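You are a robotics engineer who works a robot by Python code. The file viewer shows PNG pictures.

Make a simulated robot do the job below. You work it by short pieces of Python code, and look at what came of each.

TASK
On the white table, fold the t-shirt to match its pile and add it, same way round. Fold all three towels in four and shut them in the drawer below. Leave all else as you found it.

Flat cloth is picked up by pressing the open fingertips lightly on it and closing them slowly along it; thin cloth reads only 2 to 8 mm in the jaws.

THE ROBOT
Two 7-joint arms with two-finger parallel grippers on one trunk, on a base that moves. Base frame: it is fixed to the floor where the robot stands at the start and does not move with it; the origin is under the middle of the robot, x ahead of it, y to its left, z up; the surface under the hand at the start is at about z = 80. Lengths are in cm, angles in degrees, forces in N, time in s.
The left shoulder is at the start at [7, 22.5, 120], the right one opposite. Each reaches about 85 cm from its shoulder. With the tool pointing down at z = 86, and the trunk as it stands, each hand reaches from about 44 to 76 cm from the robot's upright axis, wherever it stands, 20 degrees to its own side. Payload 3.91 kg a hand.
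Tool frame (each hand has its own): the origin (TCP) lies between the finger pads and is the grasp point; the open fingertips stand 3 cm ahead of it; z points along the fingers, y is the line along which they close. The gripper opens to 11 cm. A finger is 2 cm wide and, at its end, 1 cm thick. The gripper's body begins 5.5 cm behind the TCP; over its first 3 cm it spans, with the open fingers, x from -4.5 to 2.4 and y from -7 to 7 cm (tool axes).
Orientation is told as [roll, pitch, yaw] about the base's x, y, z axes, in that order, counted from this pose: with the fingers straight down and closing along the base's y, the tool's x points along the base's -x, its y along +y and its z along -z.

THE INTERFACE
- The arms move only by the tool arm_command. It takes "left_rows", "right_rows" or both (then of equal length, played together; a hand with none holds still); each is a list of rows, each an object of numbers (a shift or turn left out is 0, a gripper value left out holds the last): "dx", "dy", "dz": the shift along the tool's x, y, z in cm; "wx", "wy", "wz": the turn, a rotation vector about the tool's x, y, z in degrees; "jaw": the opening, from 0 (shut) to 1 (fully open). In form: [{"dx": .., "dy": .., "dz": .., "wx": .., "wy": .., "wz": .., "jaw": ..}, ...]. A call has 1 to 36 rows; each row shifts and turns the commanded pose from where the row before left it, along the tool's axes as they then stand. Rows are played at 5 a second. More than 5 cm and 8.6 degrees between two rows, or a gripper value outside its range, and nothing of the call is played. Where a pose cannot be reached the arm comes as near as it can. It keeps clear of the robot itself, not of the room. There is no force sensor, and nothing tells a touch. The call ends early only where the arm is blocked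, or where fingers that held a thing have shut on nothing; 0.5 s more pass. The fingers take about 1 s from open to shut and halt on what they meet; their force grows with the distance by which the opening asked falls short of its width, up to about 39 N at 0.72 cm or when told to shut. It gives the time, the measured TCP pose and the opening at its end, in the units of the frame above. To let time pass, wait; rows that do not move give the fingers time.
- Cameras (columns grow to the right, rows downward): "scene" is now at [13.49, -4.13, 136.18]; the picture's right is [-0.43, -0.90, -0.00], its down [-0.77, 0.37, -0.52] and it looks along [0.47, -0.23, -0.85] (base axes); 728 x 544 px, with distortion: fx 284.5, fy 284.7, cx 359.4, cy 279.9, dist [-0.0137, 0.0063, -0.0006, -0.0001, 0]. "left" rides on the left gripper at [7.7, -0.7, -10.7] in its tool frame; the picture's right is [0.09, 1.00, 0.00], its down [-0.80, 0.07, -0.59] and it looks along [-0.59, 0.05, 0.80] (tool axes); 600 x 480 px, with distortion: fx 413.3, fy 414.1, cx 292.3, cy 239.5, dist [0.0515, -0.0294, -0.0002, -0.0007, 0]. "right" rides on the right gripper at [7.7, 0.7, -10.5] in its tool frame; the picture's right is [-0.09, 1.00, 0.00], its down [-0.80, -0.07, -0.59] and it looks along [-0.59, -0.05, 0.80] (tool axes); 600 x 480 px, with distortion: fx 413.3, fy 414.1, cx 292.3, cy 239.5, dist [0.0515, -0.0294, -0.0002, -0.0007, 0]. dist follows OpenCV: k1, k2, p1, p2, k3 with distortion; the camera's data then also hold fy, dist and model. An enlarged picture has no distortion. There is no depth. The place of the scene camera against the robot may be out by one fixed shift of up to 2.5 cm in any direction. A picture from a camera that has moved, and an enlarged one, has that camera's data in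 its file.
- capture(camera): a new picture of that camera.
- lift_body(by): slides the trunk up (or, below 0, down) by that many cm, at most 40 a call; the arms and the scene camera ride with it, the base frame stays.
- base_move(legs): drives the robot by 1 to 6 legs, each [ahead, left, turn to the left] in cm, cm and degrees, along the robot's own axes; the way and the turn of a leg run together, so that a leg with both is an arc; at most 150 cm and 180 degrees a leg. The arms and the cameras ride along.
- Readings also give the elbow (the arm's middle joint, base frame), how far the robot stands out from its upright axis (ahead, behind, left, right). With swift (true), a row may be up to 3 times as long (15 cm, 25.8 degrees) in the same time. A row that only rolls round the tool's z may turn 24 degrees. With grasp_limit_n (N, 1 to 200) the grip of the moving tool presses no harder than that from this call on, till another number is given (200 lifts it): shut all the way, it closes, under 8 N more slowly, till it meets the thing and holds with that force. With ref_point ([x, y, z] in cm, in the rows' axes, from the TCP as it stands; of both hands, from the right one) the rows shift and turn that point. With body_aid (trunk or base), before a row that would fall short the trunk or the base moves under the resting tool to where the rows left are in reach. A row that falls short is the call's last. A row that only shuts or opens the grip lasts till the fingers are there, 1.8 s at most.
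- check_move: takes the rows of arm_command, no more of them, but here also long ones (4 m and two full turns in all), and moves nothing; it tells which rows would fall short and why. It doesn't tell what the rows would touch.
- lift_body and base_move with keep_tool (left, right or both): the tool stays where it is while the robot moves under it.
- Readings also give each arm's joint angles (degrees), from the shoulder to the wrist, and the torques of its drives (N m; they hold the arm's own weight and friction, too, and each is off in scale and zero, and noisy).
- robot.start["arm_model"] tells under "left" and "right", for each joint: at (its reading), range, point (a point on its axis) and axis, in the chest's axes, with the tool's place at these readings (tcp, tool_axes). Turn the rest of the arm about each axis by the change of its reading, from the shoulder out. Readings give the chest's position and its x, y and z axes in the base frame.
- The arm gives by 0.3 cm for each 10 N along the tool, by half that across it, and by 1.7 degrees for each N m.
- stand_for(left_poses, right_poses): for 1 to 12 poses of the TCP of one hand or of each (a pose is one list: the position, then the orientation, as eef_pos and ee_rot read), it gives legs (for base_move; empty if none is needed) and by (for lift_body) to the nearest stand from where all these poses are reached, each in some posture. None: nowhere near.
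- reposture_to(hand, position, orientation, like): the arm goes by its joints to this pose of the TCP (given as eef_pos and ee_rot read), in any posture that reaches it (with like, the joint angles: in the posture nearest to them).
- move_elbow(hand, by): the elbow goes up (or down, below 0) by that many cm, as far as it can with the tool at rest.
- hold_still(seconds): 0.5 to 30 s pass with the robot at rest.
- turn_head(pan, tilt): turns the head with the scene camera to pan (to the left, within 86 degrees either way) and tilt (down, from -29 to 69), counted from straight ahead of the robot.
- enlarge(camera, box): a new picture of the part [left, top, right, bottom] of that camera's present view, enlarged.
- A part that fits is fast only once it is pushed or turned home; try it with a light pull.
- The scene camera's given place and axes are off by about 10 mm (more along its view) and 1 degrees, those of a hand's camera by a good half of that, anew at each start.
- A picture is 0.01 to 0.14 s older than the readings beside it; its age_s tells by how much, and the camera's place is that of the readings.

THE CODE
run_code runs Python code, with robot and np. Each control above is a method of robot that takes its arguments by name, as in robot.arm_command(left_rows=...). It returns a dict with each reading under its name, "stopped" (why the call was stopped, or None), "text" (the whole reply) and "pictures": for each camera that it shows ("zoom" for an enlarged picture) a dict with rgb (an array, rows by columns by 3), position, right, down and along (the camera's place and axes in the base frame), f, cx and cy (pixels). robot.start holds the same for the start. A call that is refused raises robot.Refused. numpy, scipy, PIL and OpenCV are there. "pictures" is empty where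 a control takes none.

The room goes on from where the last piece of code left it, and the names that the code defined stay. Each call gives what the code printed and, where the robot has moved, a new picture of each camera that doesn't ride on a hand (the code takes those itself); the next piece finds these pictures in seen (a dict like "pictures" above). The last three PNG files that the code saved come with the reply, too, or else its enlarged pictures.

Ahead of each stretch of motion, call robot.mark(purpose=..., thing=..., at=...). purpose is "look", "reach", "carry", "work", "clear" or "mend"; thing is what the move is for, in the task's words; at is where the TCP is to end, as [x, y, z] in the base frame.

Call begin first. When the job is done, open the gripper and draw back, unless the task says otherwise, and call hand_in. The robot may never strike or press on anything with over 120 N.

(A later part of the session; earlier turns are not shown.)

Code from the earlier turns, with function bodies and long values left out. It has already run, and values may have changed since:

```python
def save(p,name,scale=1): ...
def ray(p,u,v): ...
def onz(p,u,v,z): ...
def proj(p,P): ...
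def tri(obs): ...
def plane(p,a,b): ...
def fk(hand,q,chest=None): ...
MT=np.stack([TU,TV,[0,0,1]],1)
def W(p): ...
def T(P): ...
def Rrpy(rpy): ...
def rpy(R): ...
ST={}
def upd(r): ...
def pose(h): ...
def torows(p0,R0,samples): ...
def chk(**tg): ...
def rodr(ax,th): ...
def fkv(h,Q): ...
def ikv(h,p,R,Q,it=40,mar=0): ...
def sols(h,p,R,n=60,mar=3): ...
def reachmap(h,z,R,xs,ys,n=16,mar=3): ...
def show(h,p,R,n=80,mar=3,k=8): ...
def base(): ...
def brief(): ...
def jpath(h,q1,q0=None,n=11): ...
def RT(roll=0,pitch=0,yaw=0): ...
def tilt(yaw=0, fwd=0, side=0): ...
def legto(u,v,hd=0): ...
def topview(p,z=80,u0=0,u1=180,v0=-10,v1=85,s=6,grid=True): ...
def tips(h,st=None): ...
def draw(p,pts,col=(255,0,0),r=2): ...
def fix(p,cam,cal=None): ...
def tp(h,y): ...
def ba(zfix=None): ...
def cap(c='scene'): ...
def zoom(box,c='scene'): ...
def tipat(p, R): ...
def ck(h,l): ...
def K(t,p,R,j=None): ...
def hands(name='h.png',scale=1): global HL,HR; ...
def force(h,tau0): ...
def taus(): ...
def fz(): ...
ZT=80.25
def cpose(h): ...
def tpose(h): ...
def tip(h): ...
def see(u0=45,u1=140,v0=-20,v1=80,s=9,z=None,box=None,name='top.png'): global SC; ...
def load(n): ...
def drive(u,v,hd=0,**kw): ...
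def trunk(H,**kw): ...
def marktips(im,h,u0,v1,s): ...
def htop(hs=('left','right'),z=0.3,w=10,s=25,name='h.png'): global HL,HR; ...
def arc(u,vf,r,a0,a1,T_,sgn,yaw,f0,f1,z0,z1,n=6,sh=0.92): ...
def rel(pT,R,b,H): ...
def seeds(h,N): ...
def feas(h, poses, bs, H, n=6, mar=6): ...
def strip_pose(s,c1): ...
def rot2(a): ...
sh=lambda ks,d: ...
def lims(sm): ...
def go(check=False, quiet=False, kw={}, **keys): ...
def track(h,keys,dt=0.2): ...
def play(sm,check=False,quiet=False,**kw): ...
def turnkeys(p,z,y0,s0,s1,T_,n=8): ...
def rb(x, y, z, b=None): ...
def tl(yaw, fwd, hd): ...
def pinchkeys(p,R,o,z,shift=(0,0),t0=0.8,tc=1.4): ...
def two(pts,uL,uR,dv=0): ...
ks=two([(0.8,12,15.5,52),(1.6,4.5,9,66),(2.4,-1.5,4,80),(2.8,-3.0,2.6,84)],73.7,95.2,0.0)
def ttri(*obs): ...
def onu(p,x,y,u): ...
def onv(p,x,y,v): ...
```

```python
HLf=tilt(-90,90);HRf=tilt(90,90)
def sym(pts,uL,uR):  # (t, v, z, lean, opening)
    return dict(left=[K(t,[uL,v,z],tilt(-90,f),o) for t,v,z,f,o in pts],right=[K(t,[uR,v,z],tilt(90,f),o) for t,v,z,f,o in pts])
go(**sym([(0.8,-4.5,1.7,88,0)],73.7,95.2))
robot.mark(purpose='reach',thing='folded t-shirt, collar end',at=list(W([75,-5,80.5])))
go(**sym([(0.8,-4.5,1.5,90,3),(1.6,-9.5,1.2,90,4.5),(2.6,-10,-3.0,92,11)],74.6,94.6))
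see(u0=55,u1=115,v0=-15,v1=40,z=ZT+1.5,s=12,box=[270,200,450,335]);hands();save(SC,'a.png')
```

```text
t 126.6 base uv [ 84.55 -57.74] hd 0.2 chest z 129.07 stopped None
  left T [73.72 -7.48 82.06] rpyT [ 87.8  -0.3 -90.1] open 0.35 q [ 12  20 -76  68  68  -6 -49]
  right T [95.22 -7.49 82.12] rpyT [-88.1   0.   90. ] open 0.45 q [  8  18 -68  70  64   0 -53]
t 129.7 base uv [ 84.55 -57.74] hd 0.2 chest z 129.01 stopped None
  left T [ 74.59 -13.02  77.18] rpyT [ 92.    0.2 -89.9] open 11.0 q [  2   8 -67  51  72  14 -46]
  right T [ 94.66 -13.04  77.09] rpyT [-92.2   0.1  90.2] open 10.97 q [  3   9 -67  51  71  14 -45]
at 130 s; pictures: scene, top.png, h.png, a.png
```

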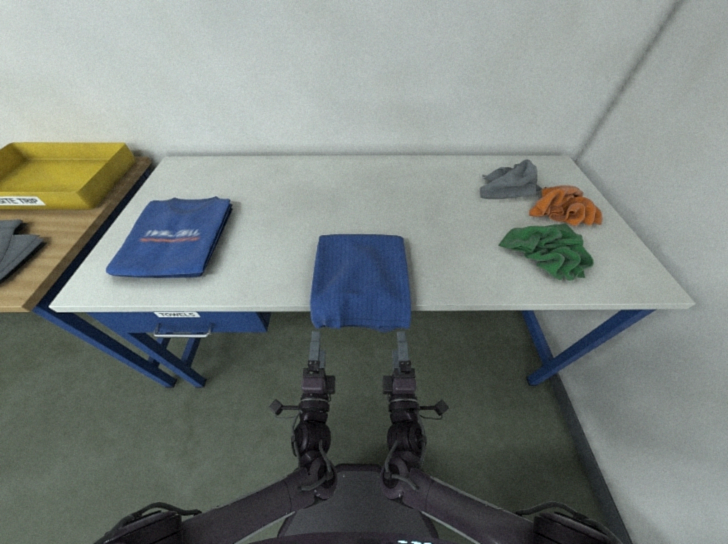

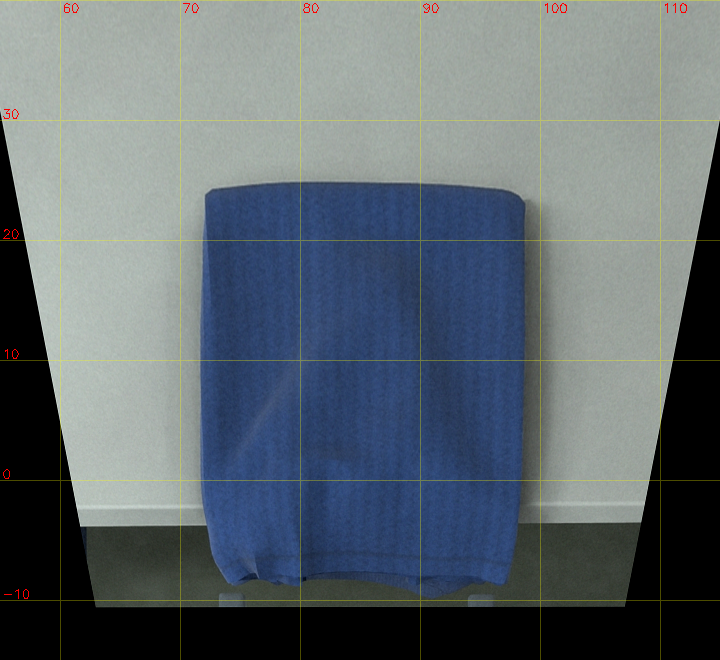

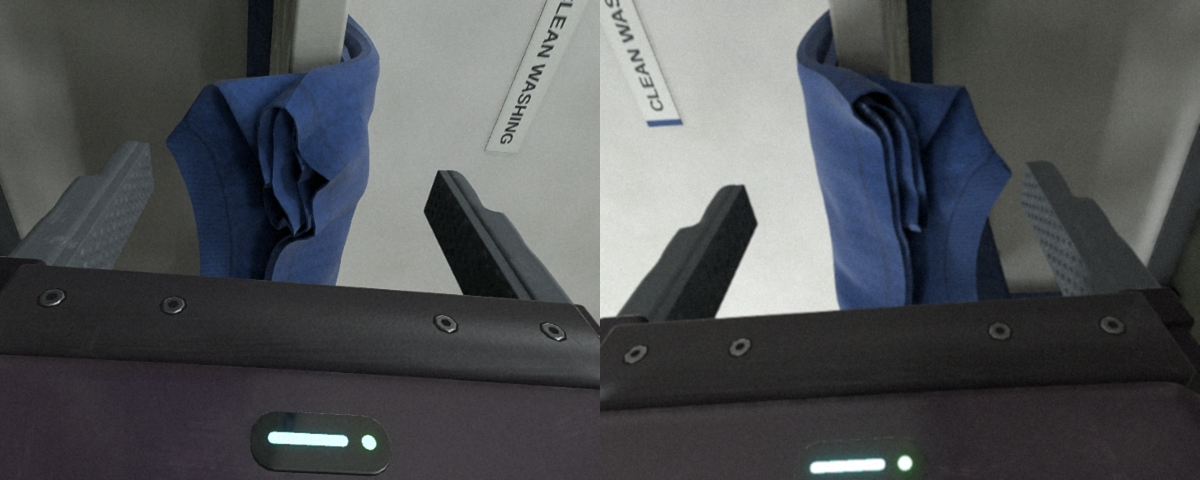

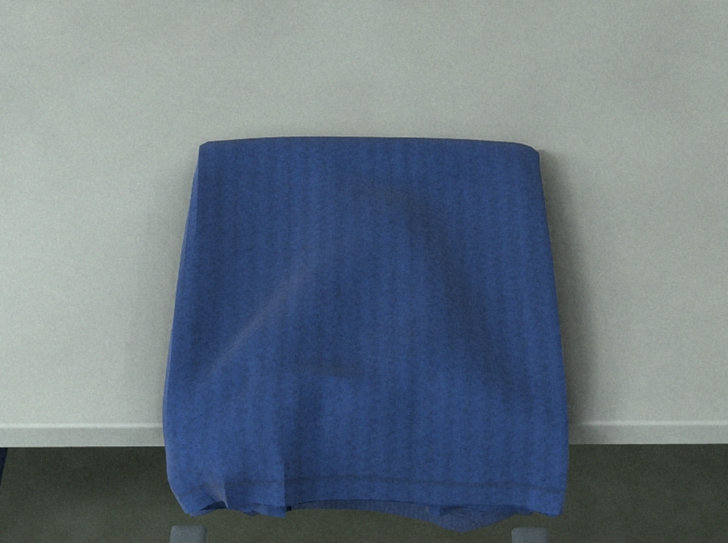

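```python
print('L shoulder',onu(HL,207,86,73.2),'collar',onu(HL,167,142,76.8),'hem',onu(HL,290,110,73),onu(HL,262,150,75))
print('R shoulder',onu(HR,363,86,96),'collar',onu(HR,411,172,92.4),'hem',onu(HR,275,100,97.3),onu(HR,315,230,89))
print('R collar',ttri((HR,411,172),(SC,468,531)),'R hem',ttri((HR,275,100),(SC,560,514)))
print('edge top',onv(HL,346,30,-1.3),onv(HL,293,30,-1.3),onv(HR,232,30,-1.3),onv(HR,287,30,-1.3))
save(np.hstack([zoom([130,0,430,240],'left')['rgb'],zoom([170,0,470,240],'right')['rgb']]),'h.png')
```

```text
L shoulder [73.2 -3.6 -7.1] collar [76.8 -2.3 -9.6] hem [73.  -6.6 -3.2] [75.  -6.5 -4.3]
R shoulder [96. -1. -7.] collar [92.4 -4.4 -9.3] hem [97.3 -6.3 -2.6] [89.  -4.5 -4. ]
R collar (array([92.4, -4.3, -9.2]), [array([-0.4, -1. ]), array([-0.6,  0.5])]) R hem (array([97.6, -6.5, -2.6]), [array([-2.3, -5.8]), array([-3.5,  1.5])])
edge top [70.6 -1.3 -0.4] [70.8 -1.3 -3. ] [99.3 -1.3 -0.3] [99.1 -1.3 -3.1]
at 130 s; pictures: h.png
```

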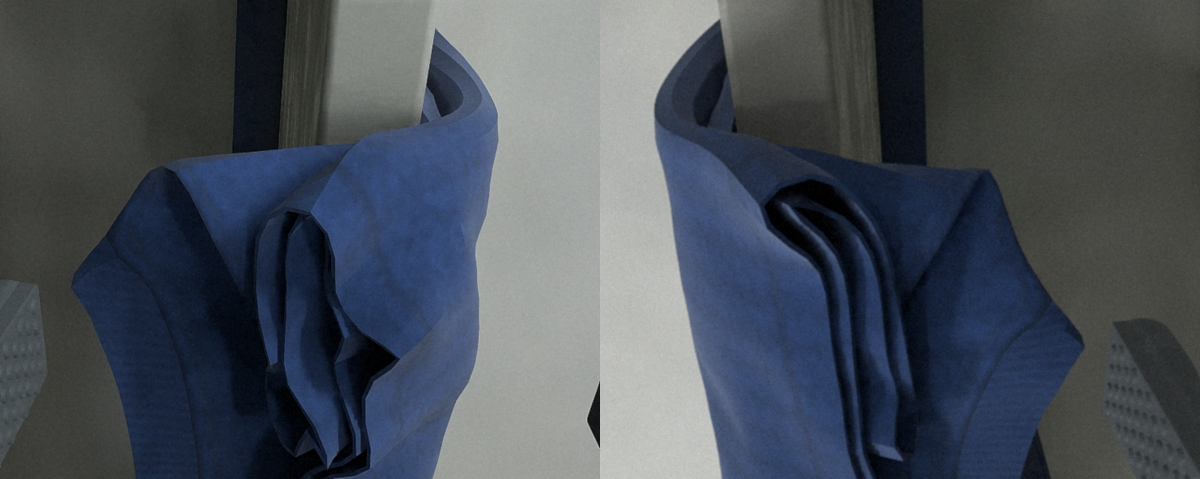

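```python
def low(pts,uL,uR):
    o=[]
    for t,v,z,th,op in pts:
        a=np.radians(th);o.append((t,v+op/2*np.cos(a),z+op/2*np.sin(a),th,op))
    return sym(o,uL,uR)
p1=[(0.8,-7,-10.3,104,11),(1.8,-0.3,-8.6,104,11)]
p2=[(2.4,-1.8,-6.5,104,11),(3.0,-3.2,-4.5,102,9),(3.6,-3.8,-2.3,97,7),(4.2,-3.2,-0.8,92,6),(4.8,-2.0,-0.4,90,5)]
print(go(check=True,**low(p1+p2,74.2,95.0)))
```

```text
n 24: left hand would fall short: row 3, 6, 7, 8 (row 3: the arm would meet the robot's body; short by 1.1 cm and 4.0 degrees; another posture of the arm reaches the last pose; with body_aid the robot looks for a place from which the rows are in reach)
right hand would fall short: row 3, 6, 7, 8 (row 3: the arm would meet the robot's body; short by 0.9 cm and 3.0 degrees; another posture of the arm reaches the last pose; with body_aid the robot looks for a place from which the rows are in reach)
at 130 s; pictures: scene
```

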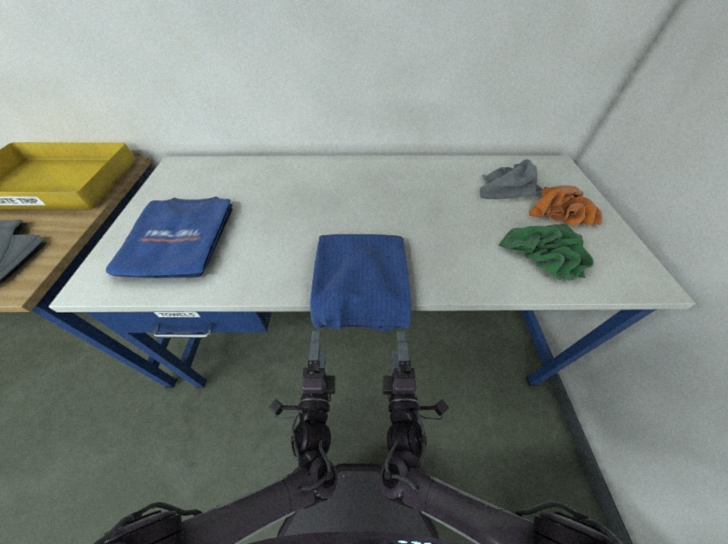

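```python
trunk(122,keep_tool='both')
go(**low(p1+p2,74.2,95.0))
hands();see(u0=55,u1=115,v0=-15,v1=40,z=ZT+1.5,s=12,box=[260,180,460,330]);save(SC,'top.png')
```

```text
t 131.4 base uv [ 84.55 -57.74] hd 0.2 chest z 121.99 stopped None
  left T [ 74.59 -13.01  77.2 ] rpyT [ 92.3   0.2 -90. ] open 11.0 q [  2  20 -71  76  72   5 -58]
  right T [ 94.65 -13.05  77.11] rpyT [-92.    0.   90.2] open 10.97 q [  2  20 -71  77  71   5 -57]
t 136.7 base uv [ 84.55 -57.74] hd 0.2 chest z 122.03 stopped None
  left T [74.19 -4.94 82.26] rpyT [ 89.9   0.1 -89.8] open 5.03 q [  4  20 -58  85  57  -1 -66]
  right T [95.   -4.96 82.4 ] rpyT [-90.1   0.2  89.7] open 5.0 q [  4  20 -58  85  56  -1 -66]
at 137 s; pictures: scene, h.png, top.png
```

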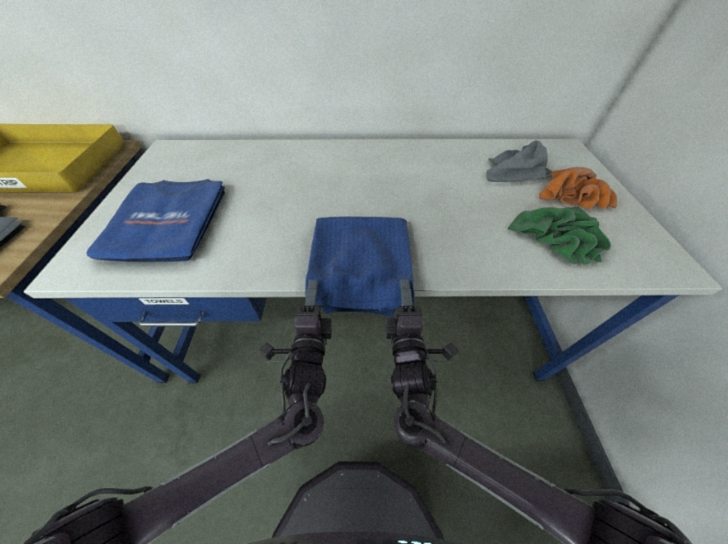

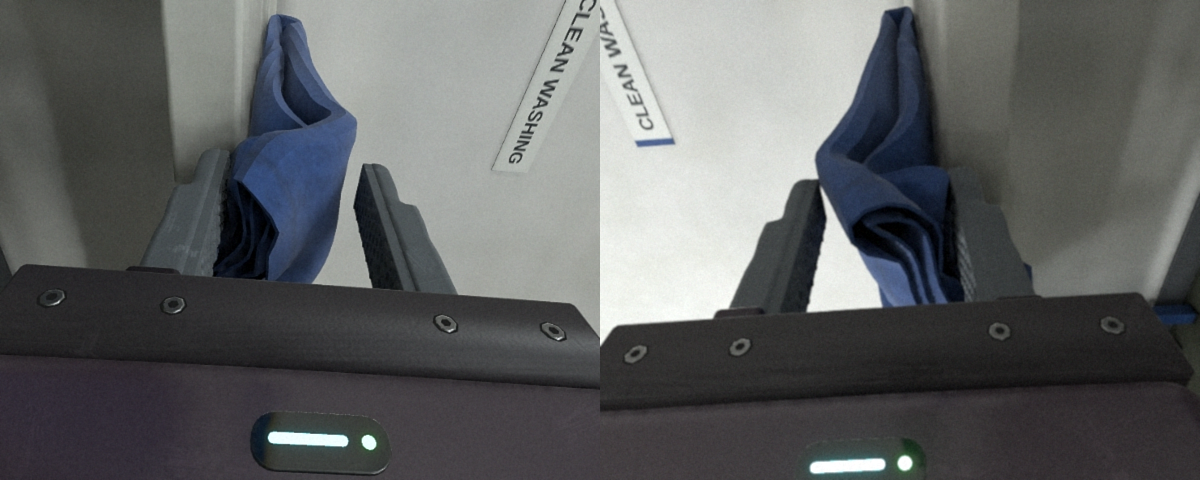

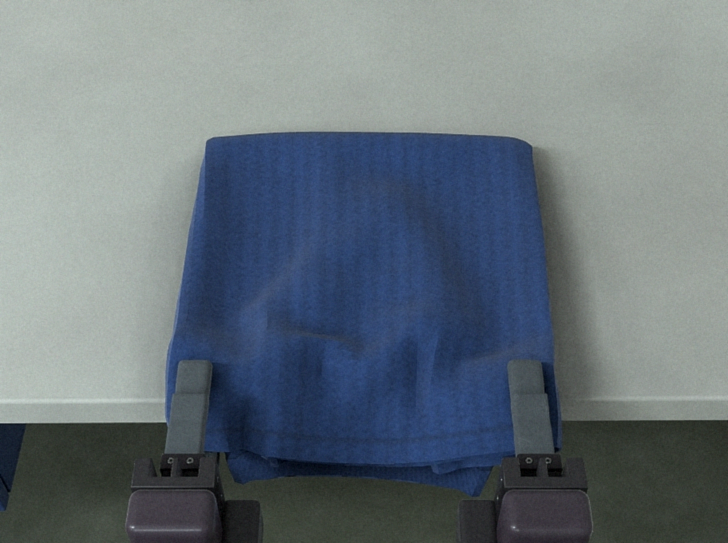

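```python
save(np.hstack([zoom([160,80,400,300],'left')['rgb'],zoom([180,90,420,310],'right')['rgb']]),'h.png',1.3)
Z=zoom([290,265,430,330]);save(Z,'a.png',1.5)
```

```text
at 137 s; pictures: h.png, a.png
```

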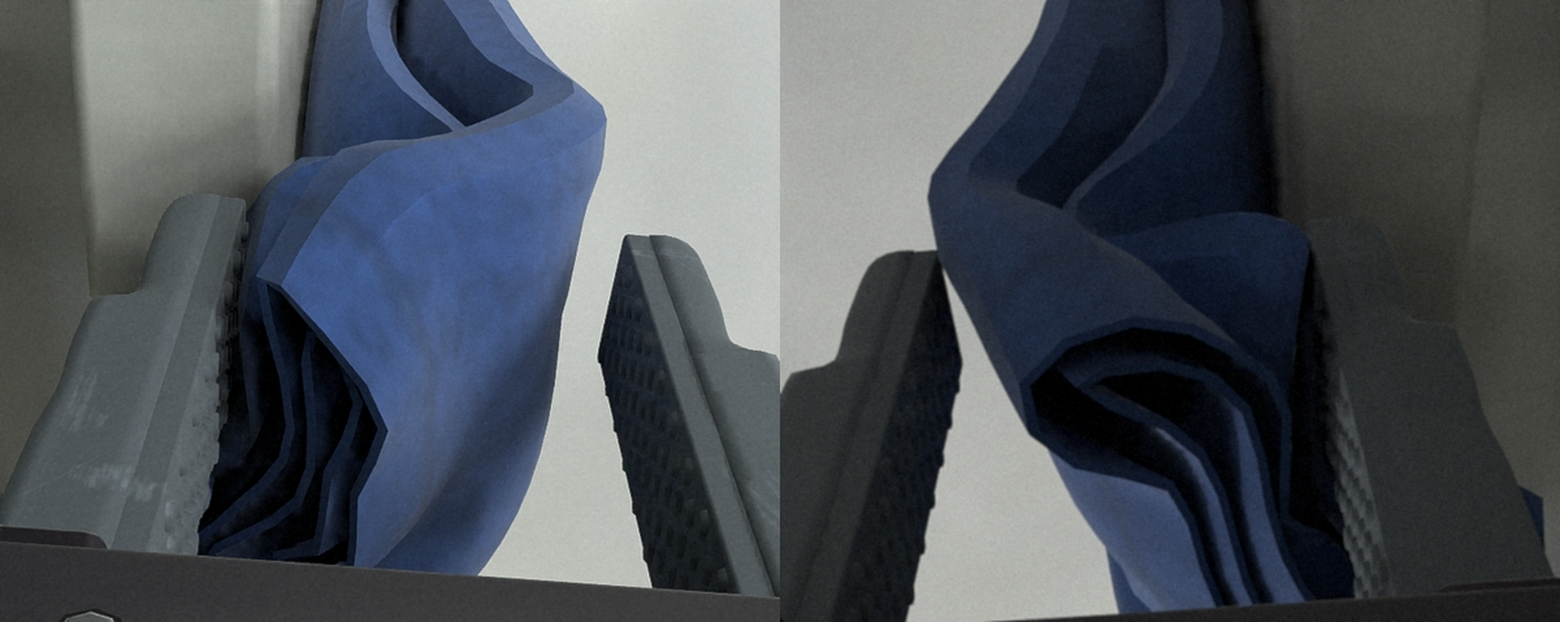

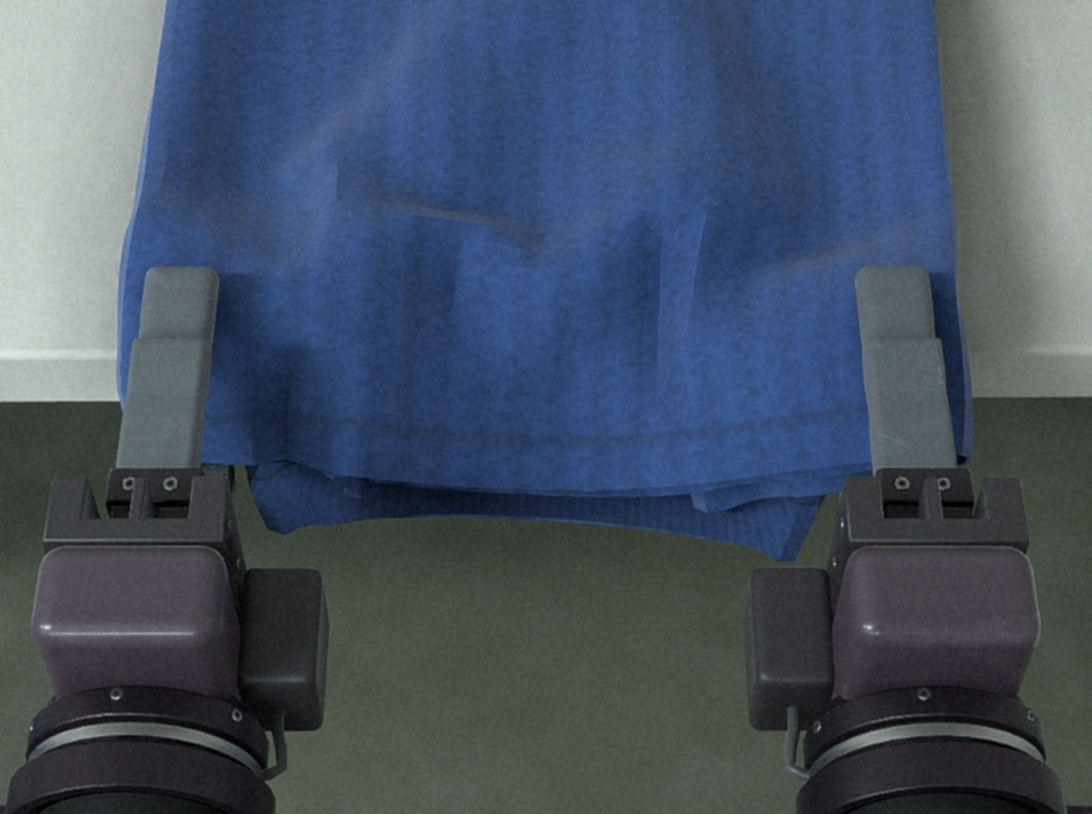

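```python
ZL=zoom([160,80,400,300],'left');ZR=zoom([180,90,420,310],'right')
f=lambda x,y:(x/1.3,y/1.3)
g=lambda x,y:((x-780)/1.3,y/1.3)
for q in((1120,240),(1250,215),(1310,245),(1295,400),(1283,520),(1340,560)):
    print('R',q,onu(ZR,*g(*q),96.3),(T(onz(ZR,*g(*q),ZT-0.2))-[0,0,ZT]).round(1))
for q in((300,160),(255,205),(245,300),(240,420),(215,500)):
    print('L',q,onu(ZL,*f(*q),73),(T(onz(ZL,*f(*q),ZT-0.2))-[0,0,ZT]).round(1))
print('collar R',ttri((Z,790/1.5,560/1.5),(ZR,*g(1540,495))))
print(T(onz(Z,280/1.5,533/1.5,ZT-2)),T(onz(Z,248/1.5,468/1.5,ZT-0.3)),T(onz(Z,825/1.5,497/1.5,ZT-0.3)))
```

```text
R (1120, 240) [96.3 -2.5  2.1] [112.4 -33.6  -0.2]
R (1250, 215) [96.3 -2.1  0.4] [90.2 10.  -0.2]
R (1310, 245) [96.3 -3.  -0.3] [96.9 -4.1 -0.2]
R (1295, 400) [96.3 -6.4  0.2] [93.2 -2.1 -0.2]
R (1283, 520) [96.3 -8.2  0.5] [88.5  0.5 -0.2]
R (1340, 560) [96.3 -8.8  0. ] [94.9 -7.3 -0.2]
L (300, 160) [73.  -0.9  0.1] [74.9  3.7 -0.2]
L (255, 205) [73.  -2.4 -0.3] [72.5 -3.5 -0.2]
L (245, 300) [73.  -4.9 -0.1] [73.3 -4.4 -0.2]
L (240, 420) [73.  -7.2  0.1] [74.6 -4.9 -0.2]
L (215, 500) [73.  -8.4  0. ] [74.2 -6.9 -0.2]
collar R (array([93.3, -5.9, -3.4]), [array([ 11.3, -16.2]), array([34.1, 50.6])])
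[76.74 -6.61 78.25] [75.81 -5.31 79.95] [93.5  -6.32 79.95]
at 137 s; pictures: 191_zoom.png, 192_zoom.png
```

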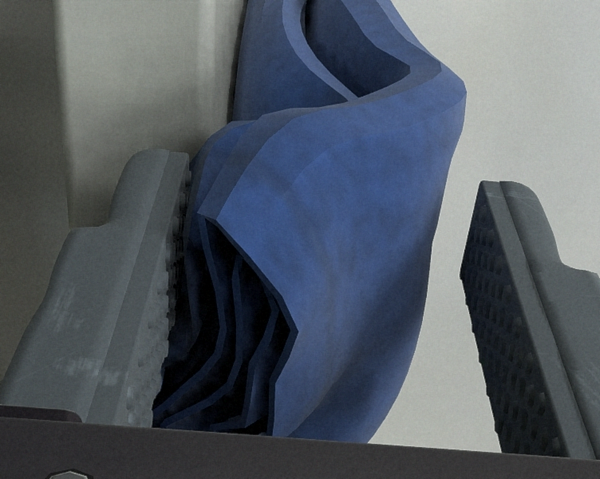

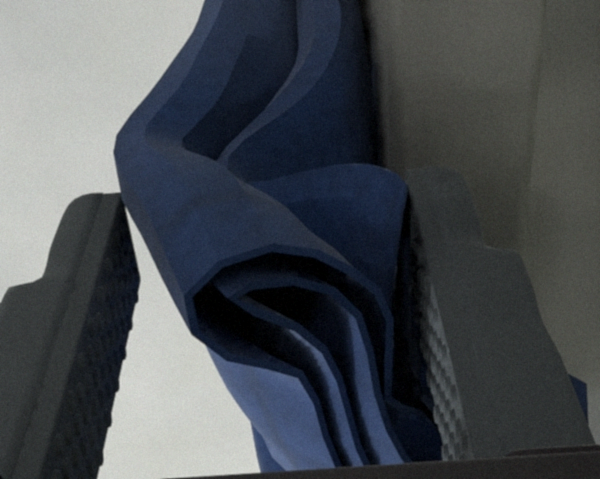

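```python
go(**sym([(1.2,-2.0,0.15,90,0),(1.6,-2.0,0.15,90,0)],74.5,94.7))
print(ST['left_opening'],ST['right_opening'])
robot.mark(purpose='carry',thing='folded t-shirt',at=list(W([16.8,35,90])))
ks=sym([(0.8,-3.5,3.5,84,0),(2.6,-4,17,48,0)],74.2,95.0)
go(**ks)
hands();Z=zoom([270,170,450,305]);save(Z,'a.png',1.4)
S=cap()
for n,q in dict(legL=(193,378),legW=(163,378),legR=(540,376)).items(): print(n,T(onz(S,*q,0)))
```

```text
t 139.0 base uv [ 84.55 -57.74] hd 0.2 chest z 122.04 stopped None
  left T [74.53 -5.01 80.45] rpyT [ 90.2  -0.1 -90.2] open 0.85 q [  4  18 -58  80  56   2 -64]
  right T [94.73 -5.07 80.39] rpyT [-90.1  -0.2  90.2] open 0.93 q [  4  19 -58  81  56   2 -63]
0.85 0.93
t 142.9 base uv [ 84.55 -57.74] hd 0.2 chest z 122.03 stopped None
  left T [74.23 -6.13 99.25] rpyT [ 47.7   0.1 -89.9] open 0.8 q [ 33  28 -62 121  72 -89 -97]
  right T [94.91 -6.14 99.2 ] rpyT [-47.7  -0.1  90.1] open 0.88 q [ 28  27 -57 122  67 -87 -96]
legL [4.54 3.68 0.  ]
legW [-10.02   3.61   0.  ]
legR [173.14   4.74   0.  ]
at 144 s; pictures: scene, h.png, a.png
```

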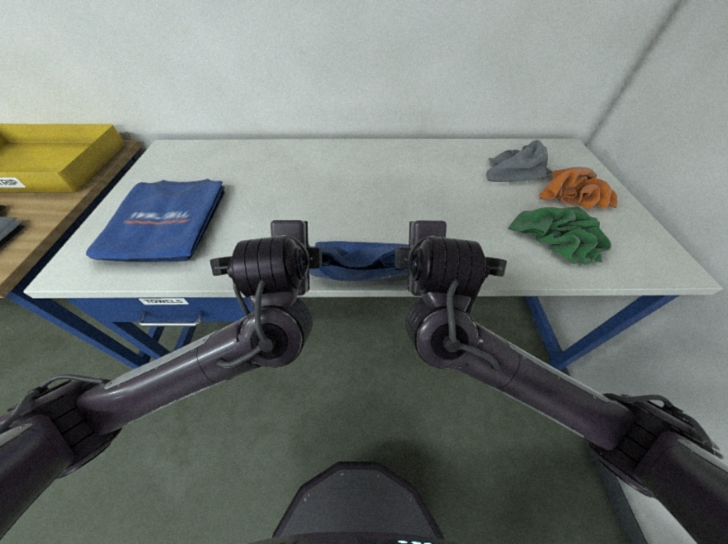

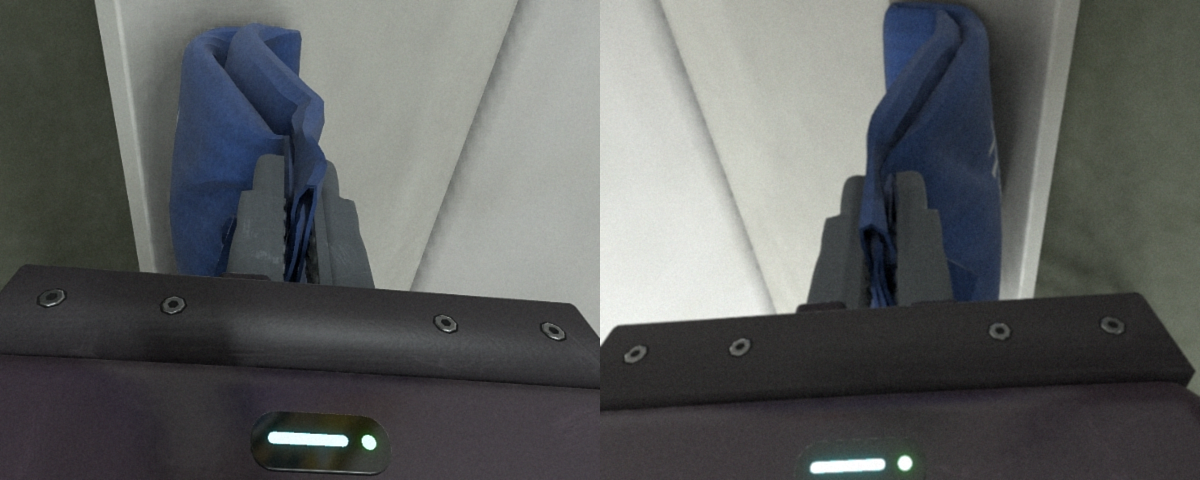

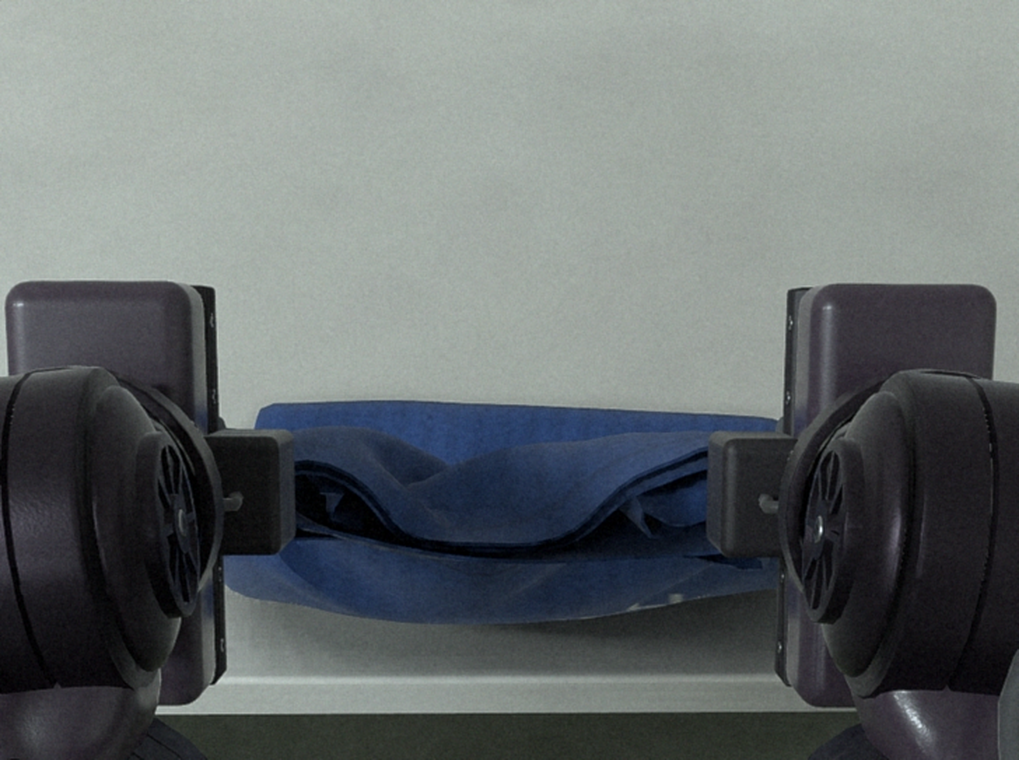

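```python
trunk(142)
hands('a.png')
print(ST['left_opening'],ST['right_opening'])
if min(ST['left_opening'],ST['right_opening'])>0.6:
    drive(31.5,-50,0)
hands();Z=zoom([200,150,520,390]);save(Z,'top.png',1.4)
```

```text
t 147.1 base uv [ 84.55 -57.74] hd 0.2 chest z 141.99 stopped None
  left T [ 74.23  -6.1  119.2 ] rpyT [ 47.5   0.1 -89.9] open 0.8 q [ 32  28 -61 122  71 -89 -96]
  right T [ 94.9   -6.08 119.13] rpyT [-47.8   0.   90. ] open 0.88 q [ 28  28 -57 122  65 -87 -94]
0.8 0.88
t 151.2 base uv [ 31.45 -49.91] hd -0.2 chest z 141.99 stopped None
  left T [ 21.62   1.64 119.28] rpyT [ 47.6   0.2 -89.7] open 0.8 q [ 32  29 -62 122  71 -89 -95]
  right T [ 42.37   1.73 119.19] rpyT [-47.8  -0.1  90.2] open 0.88 q [ 28  28 -57 122  65 -87 -94]
at 152 s; pictures: scene, a.png, h.png, top.png
```

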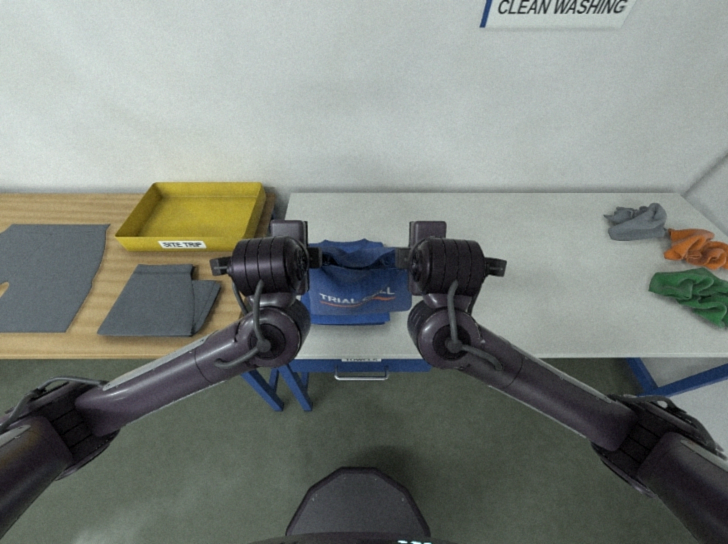

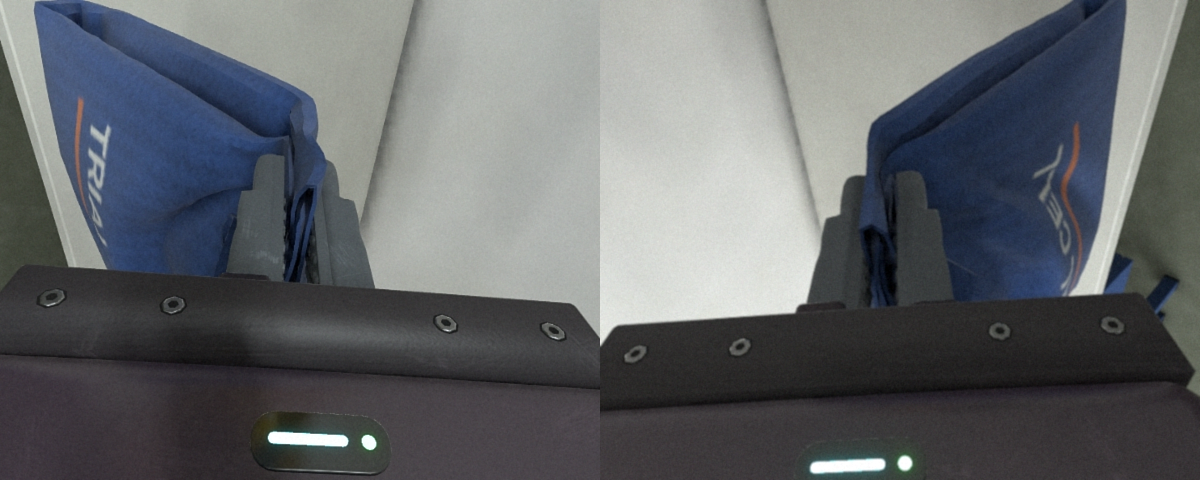

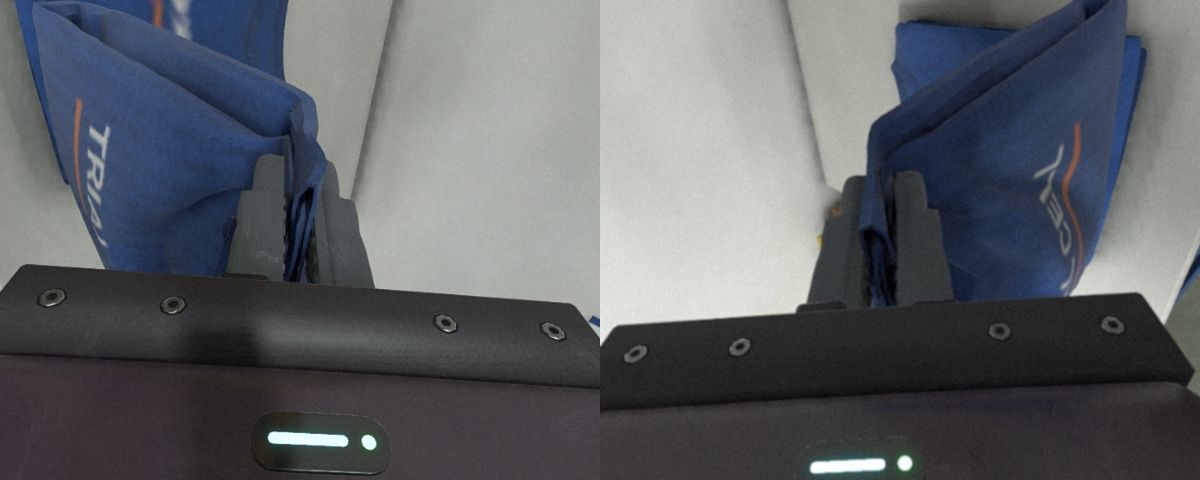

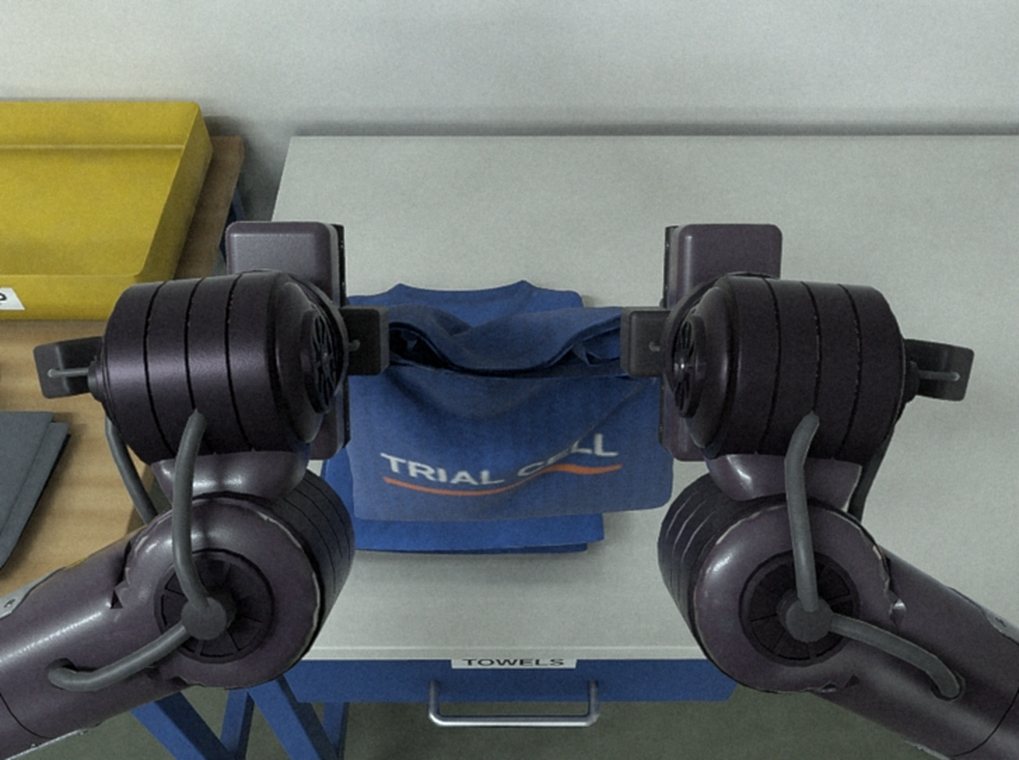

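```python
f=lambda x,y:(x/1.4,y/1.4)
print('nose L',ttri((HL,38,5),(Z,*f(356,518))),'nose R',ttri((HR,522,-3),(Z,*f(670,507))))
print('pile FR',ttri((HR,540,38),(Z,*f(603,540))),'pile BR',ttri((HR,298,24),(Z,*f(581,294))),'collar R',ttri((HR,291,67),(Z,*f(524,280))))
for q in((603,540),(400,551),(581,294),(524,280),(400,283),(346,297)): print(q,T(onz(Z,*f(*q),ZT+3.6)))
print('handle',[ (T(onz(Z,*f(*q),70))) for q in((432,720),(596,720))])
```

```text
nose L (array([19.4,  5.1, 11.9]), [array([-4.6, -2.4]), array([ 1.1, -2. ])]) nose R (array([45.8,  6.7, 11.8]), [array([ 8.6, -3.8]), array([-1.9, -4. ])])
pile FR (array([41.1,  8.6,  2.2]), [array([ 4.2, -1.8]), array([-1.1, -2.2])]) pile BR (array([40.4, 38.8,  4.5]), [array([0.4, 0.1]), array([ 0. , -0.3])]) collar R (array([34. , 43. ,  2.7]), [array([0.7, 0.1]), array([ 0.1, -0.6])])
(603, 540) [41.03  7.49 83.85]
(400, 551) [22.14  6.25 83.85]
(581, 294) [40.48 39.65 83.85]
(524, 280) [33.93 41.9  83.85]
(400, 283) [19.49 41.32 83.85]
(346, 297) [13.46 39.01 83.85]
handle [array([24.81, -4.74, 70.  ]), array([40.8 , -4.67, 70.  ])]
at 152 s; pictures: none, as the robot has not moved
```

```python
def ks2(pts):  # (t, centre u, v, z, lean, opening), hands 20.8 apart
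    return dict(left=[K(t,[u-10.4,v-sk,z],tilt(-90,f),o) for t,u,v,z,f,o,sk in pts],right=[K(t,[u+10.4,v+sk,z],tilt(90,f),o) for t,u,v,z,f,o,sk in pts])
ks=ks2([(1.4,26.8,3.6,33.5,45,0,0),(2.2,26.8,4.2,30,43,0,0),(2.8,26.8,7.2,27,41,0,0),(3.6,26.7,13,22.3,38,0,0.1),(4.8,26.6,21.5,16.5,34,0,0.15)])
print(go(check=True,**ks))
go(**ks)
hands();Z=zoom([240,190,440,340]);save(Z,'top.png',1.4)
```

```text
n 24: every row is in reach
t 157.5 base uv [ 31.43 -49.91] hd -0.2 chest z 142.03 stopped None
  left T [16.08 19.65 99.24] rpyT [ 33.9  -0.1 -89.8] open 0.78 q [  28   -8   -4   63   15  -56 -100]
  right T [36.9  20.07 99.27] rpyT [-34.1   0.1  90. ] open 0.85 q [ 34 -11 -20  52  18 -54 -85]
at 158 s; pictures: scene, h.png, top.png
```

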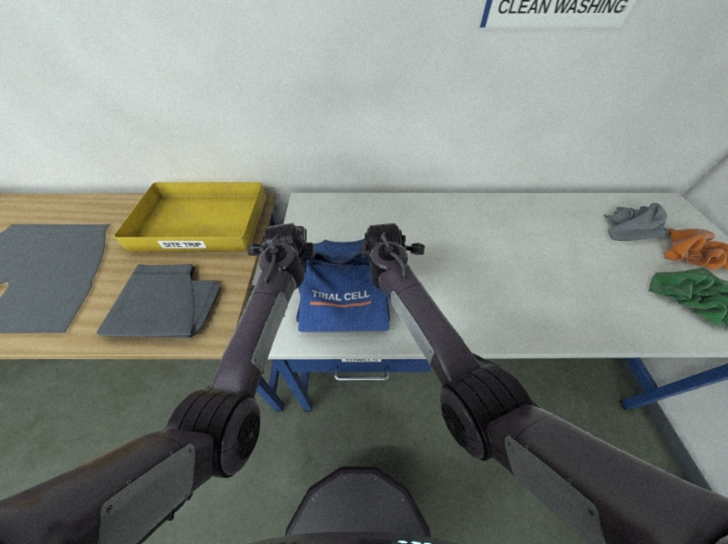

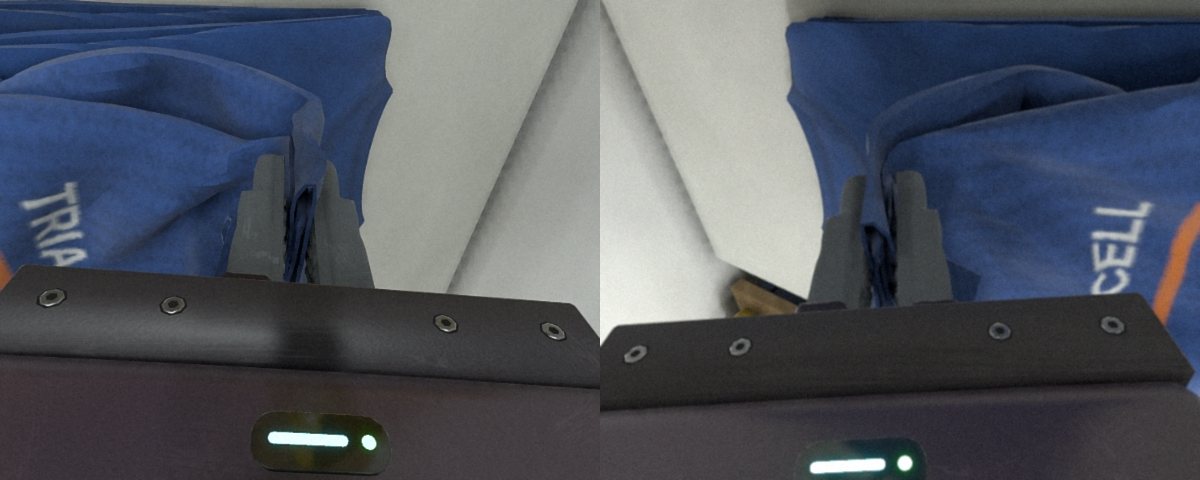

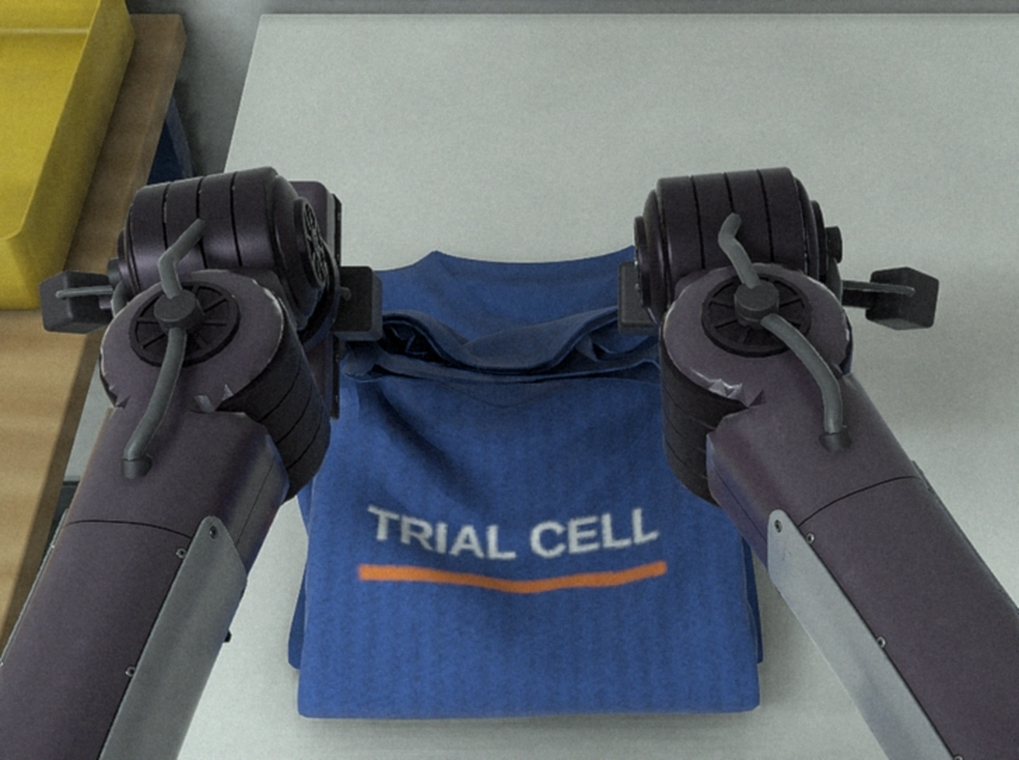

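```python
r=drive(29,-15.5,0,keep_tool='both')
ks=ks2([(1.0,26.5,26.5,13.5,10,0,0.2),(2.0,26.4,31,10,-15,0,0.25),(2.8,26.4,33.3,8.2,-32,0,0.25)])
print(go(check=True,**ks))
hands()
```

```text
t 165.4 base uv [ 29.49 -15.5 ] hd 0.4 chest z 141.99 stopped None
  left T [16.2  19.41 99.27] rpyT [ 34.   -0.1 -90.1] open 0.78 q [ -32    9  -31  126   44  -53 -106]
  right T [37.06 19.8  99.33] rpyT [-34.1   0.1  90.3] open 0.85 q [ -7  24 -61 119  68 -62 -94]
n 14: right hand would fall short: row 12, 13, 14 (row 12: the arm would meet the robot's body; short by 1.2 cm and 5.0 degrees; another posture of the arm reaches the last pose; with body_aid the robot looks for a place from which the rows are in reach)
at 166 s; pictures: scene, h.png
```

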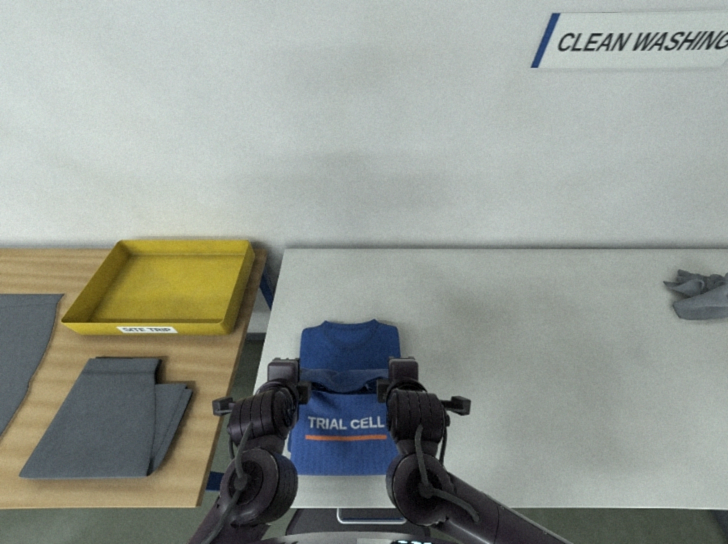

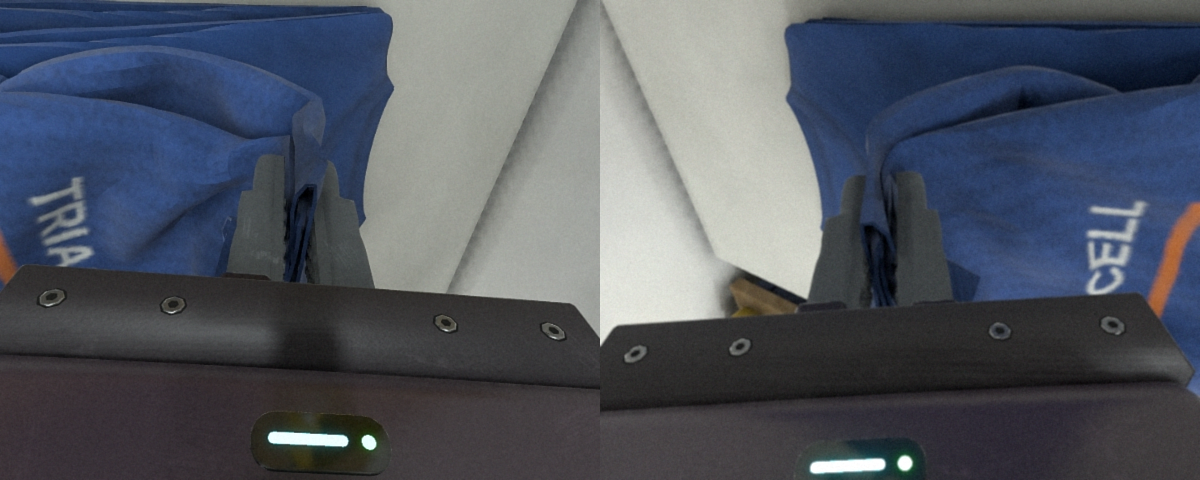

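```python
for f in(-28,-24,-20,-15):
    ks=ks2([(1.0,26.5,26.5,13.5,10,0,0.2),(2.0,26.4,30.5,10,-10,0,0.25),(2.6,26.4,32.3,8.5,f,0,0.25)])
    tx=go(check=True,**ks);print(f,tx)
    if 'short' not in tx: go(**ks);break
hands();see(u0=5,u1=50,v0=-5,v1=50,z=ZT+4.5,s=16,box=[250,300,450,520]);save(SC,'a.png',1.4)
```

```text
-28 n 13: right hand would fall short: row 12, 13 (row 12: the arm would meet the robot's body; short by 1.3 cm and 7.0 degrees; another posture of the arm reaches the last pose; with body_aid the robot looks for a place from which the rows are in reach)
-24 n 13: right hand would fall short: row 12, 13 (row 12: the arm would meet the robot's body; short by 1.2 cm and 5.0 degrees; another posture of the arm reaches the last pose; with body_aid the robot looks for a place from which the rows are in reach)
-20 n 13: right hand would fall short: row 12, 13 (row 12: the arm would meet the robot's body; short by 1.0 cm and 3.0 degrees; another posture of the arm reaches the last pose; with body_aid the robot looks for a place from which the rows are in reach)
-15 n 13: right hand would fall short: row 12, 13 (row 12: the arm would meet the robot's body; short by 0.8 cm and 1.0 degrees; another posture of the arm reaches the last pose; with body_aid the robot looks for a place from which the rows are in reach)
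at 166 s; pictures: scene, h.png, top.png, a.png
```

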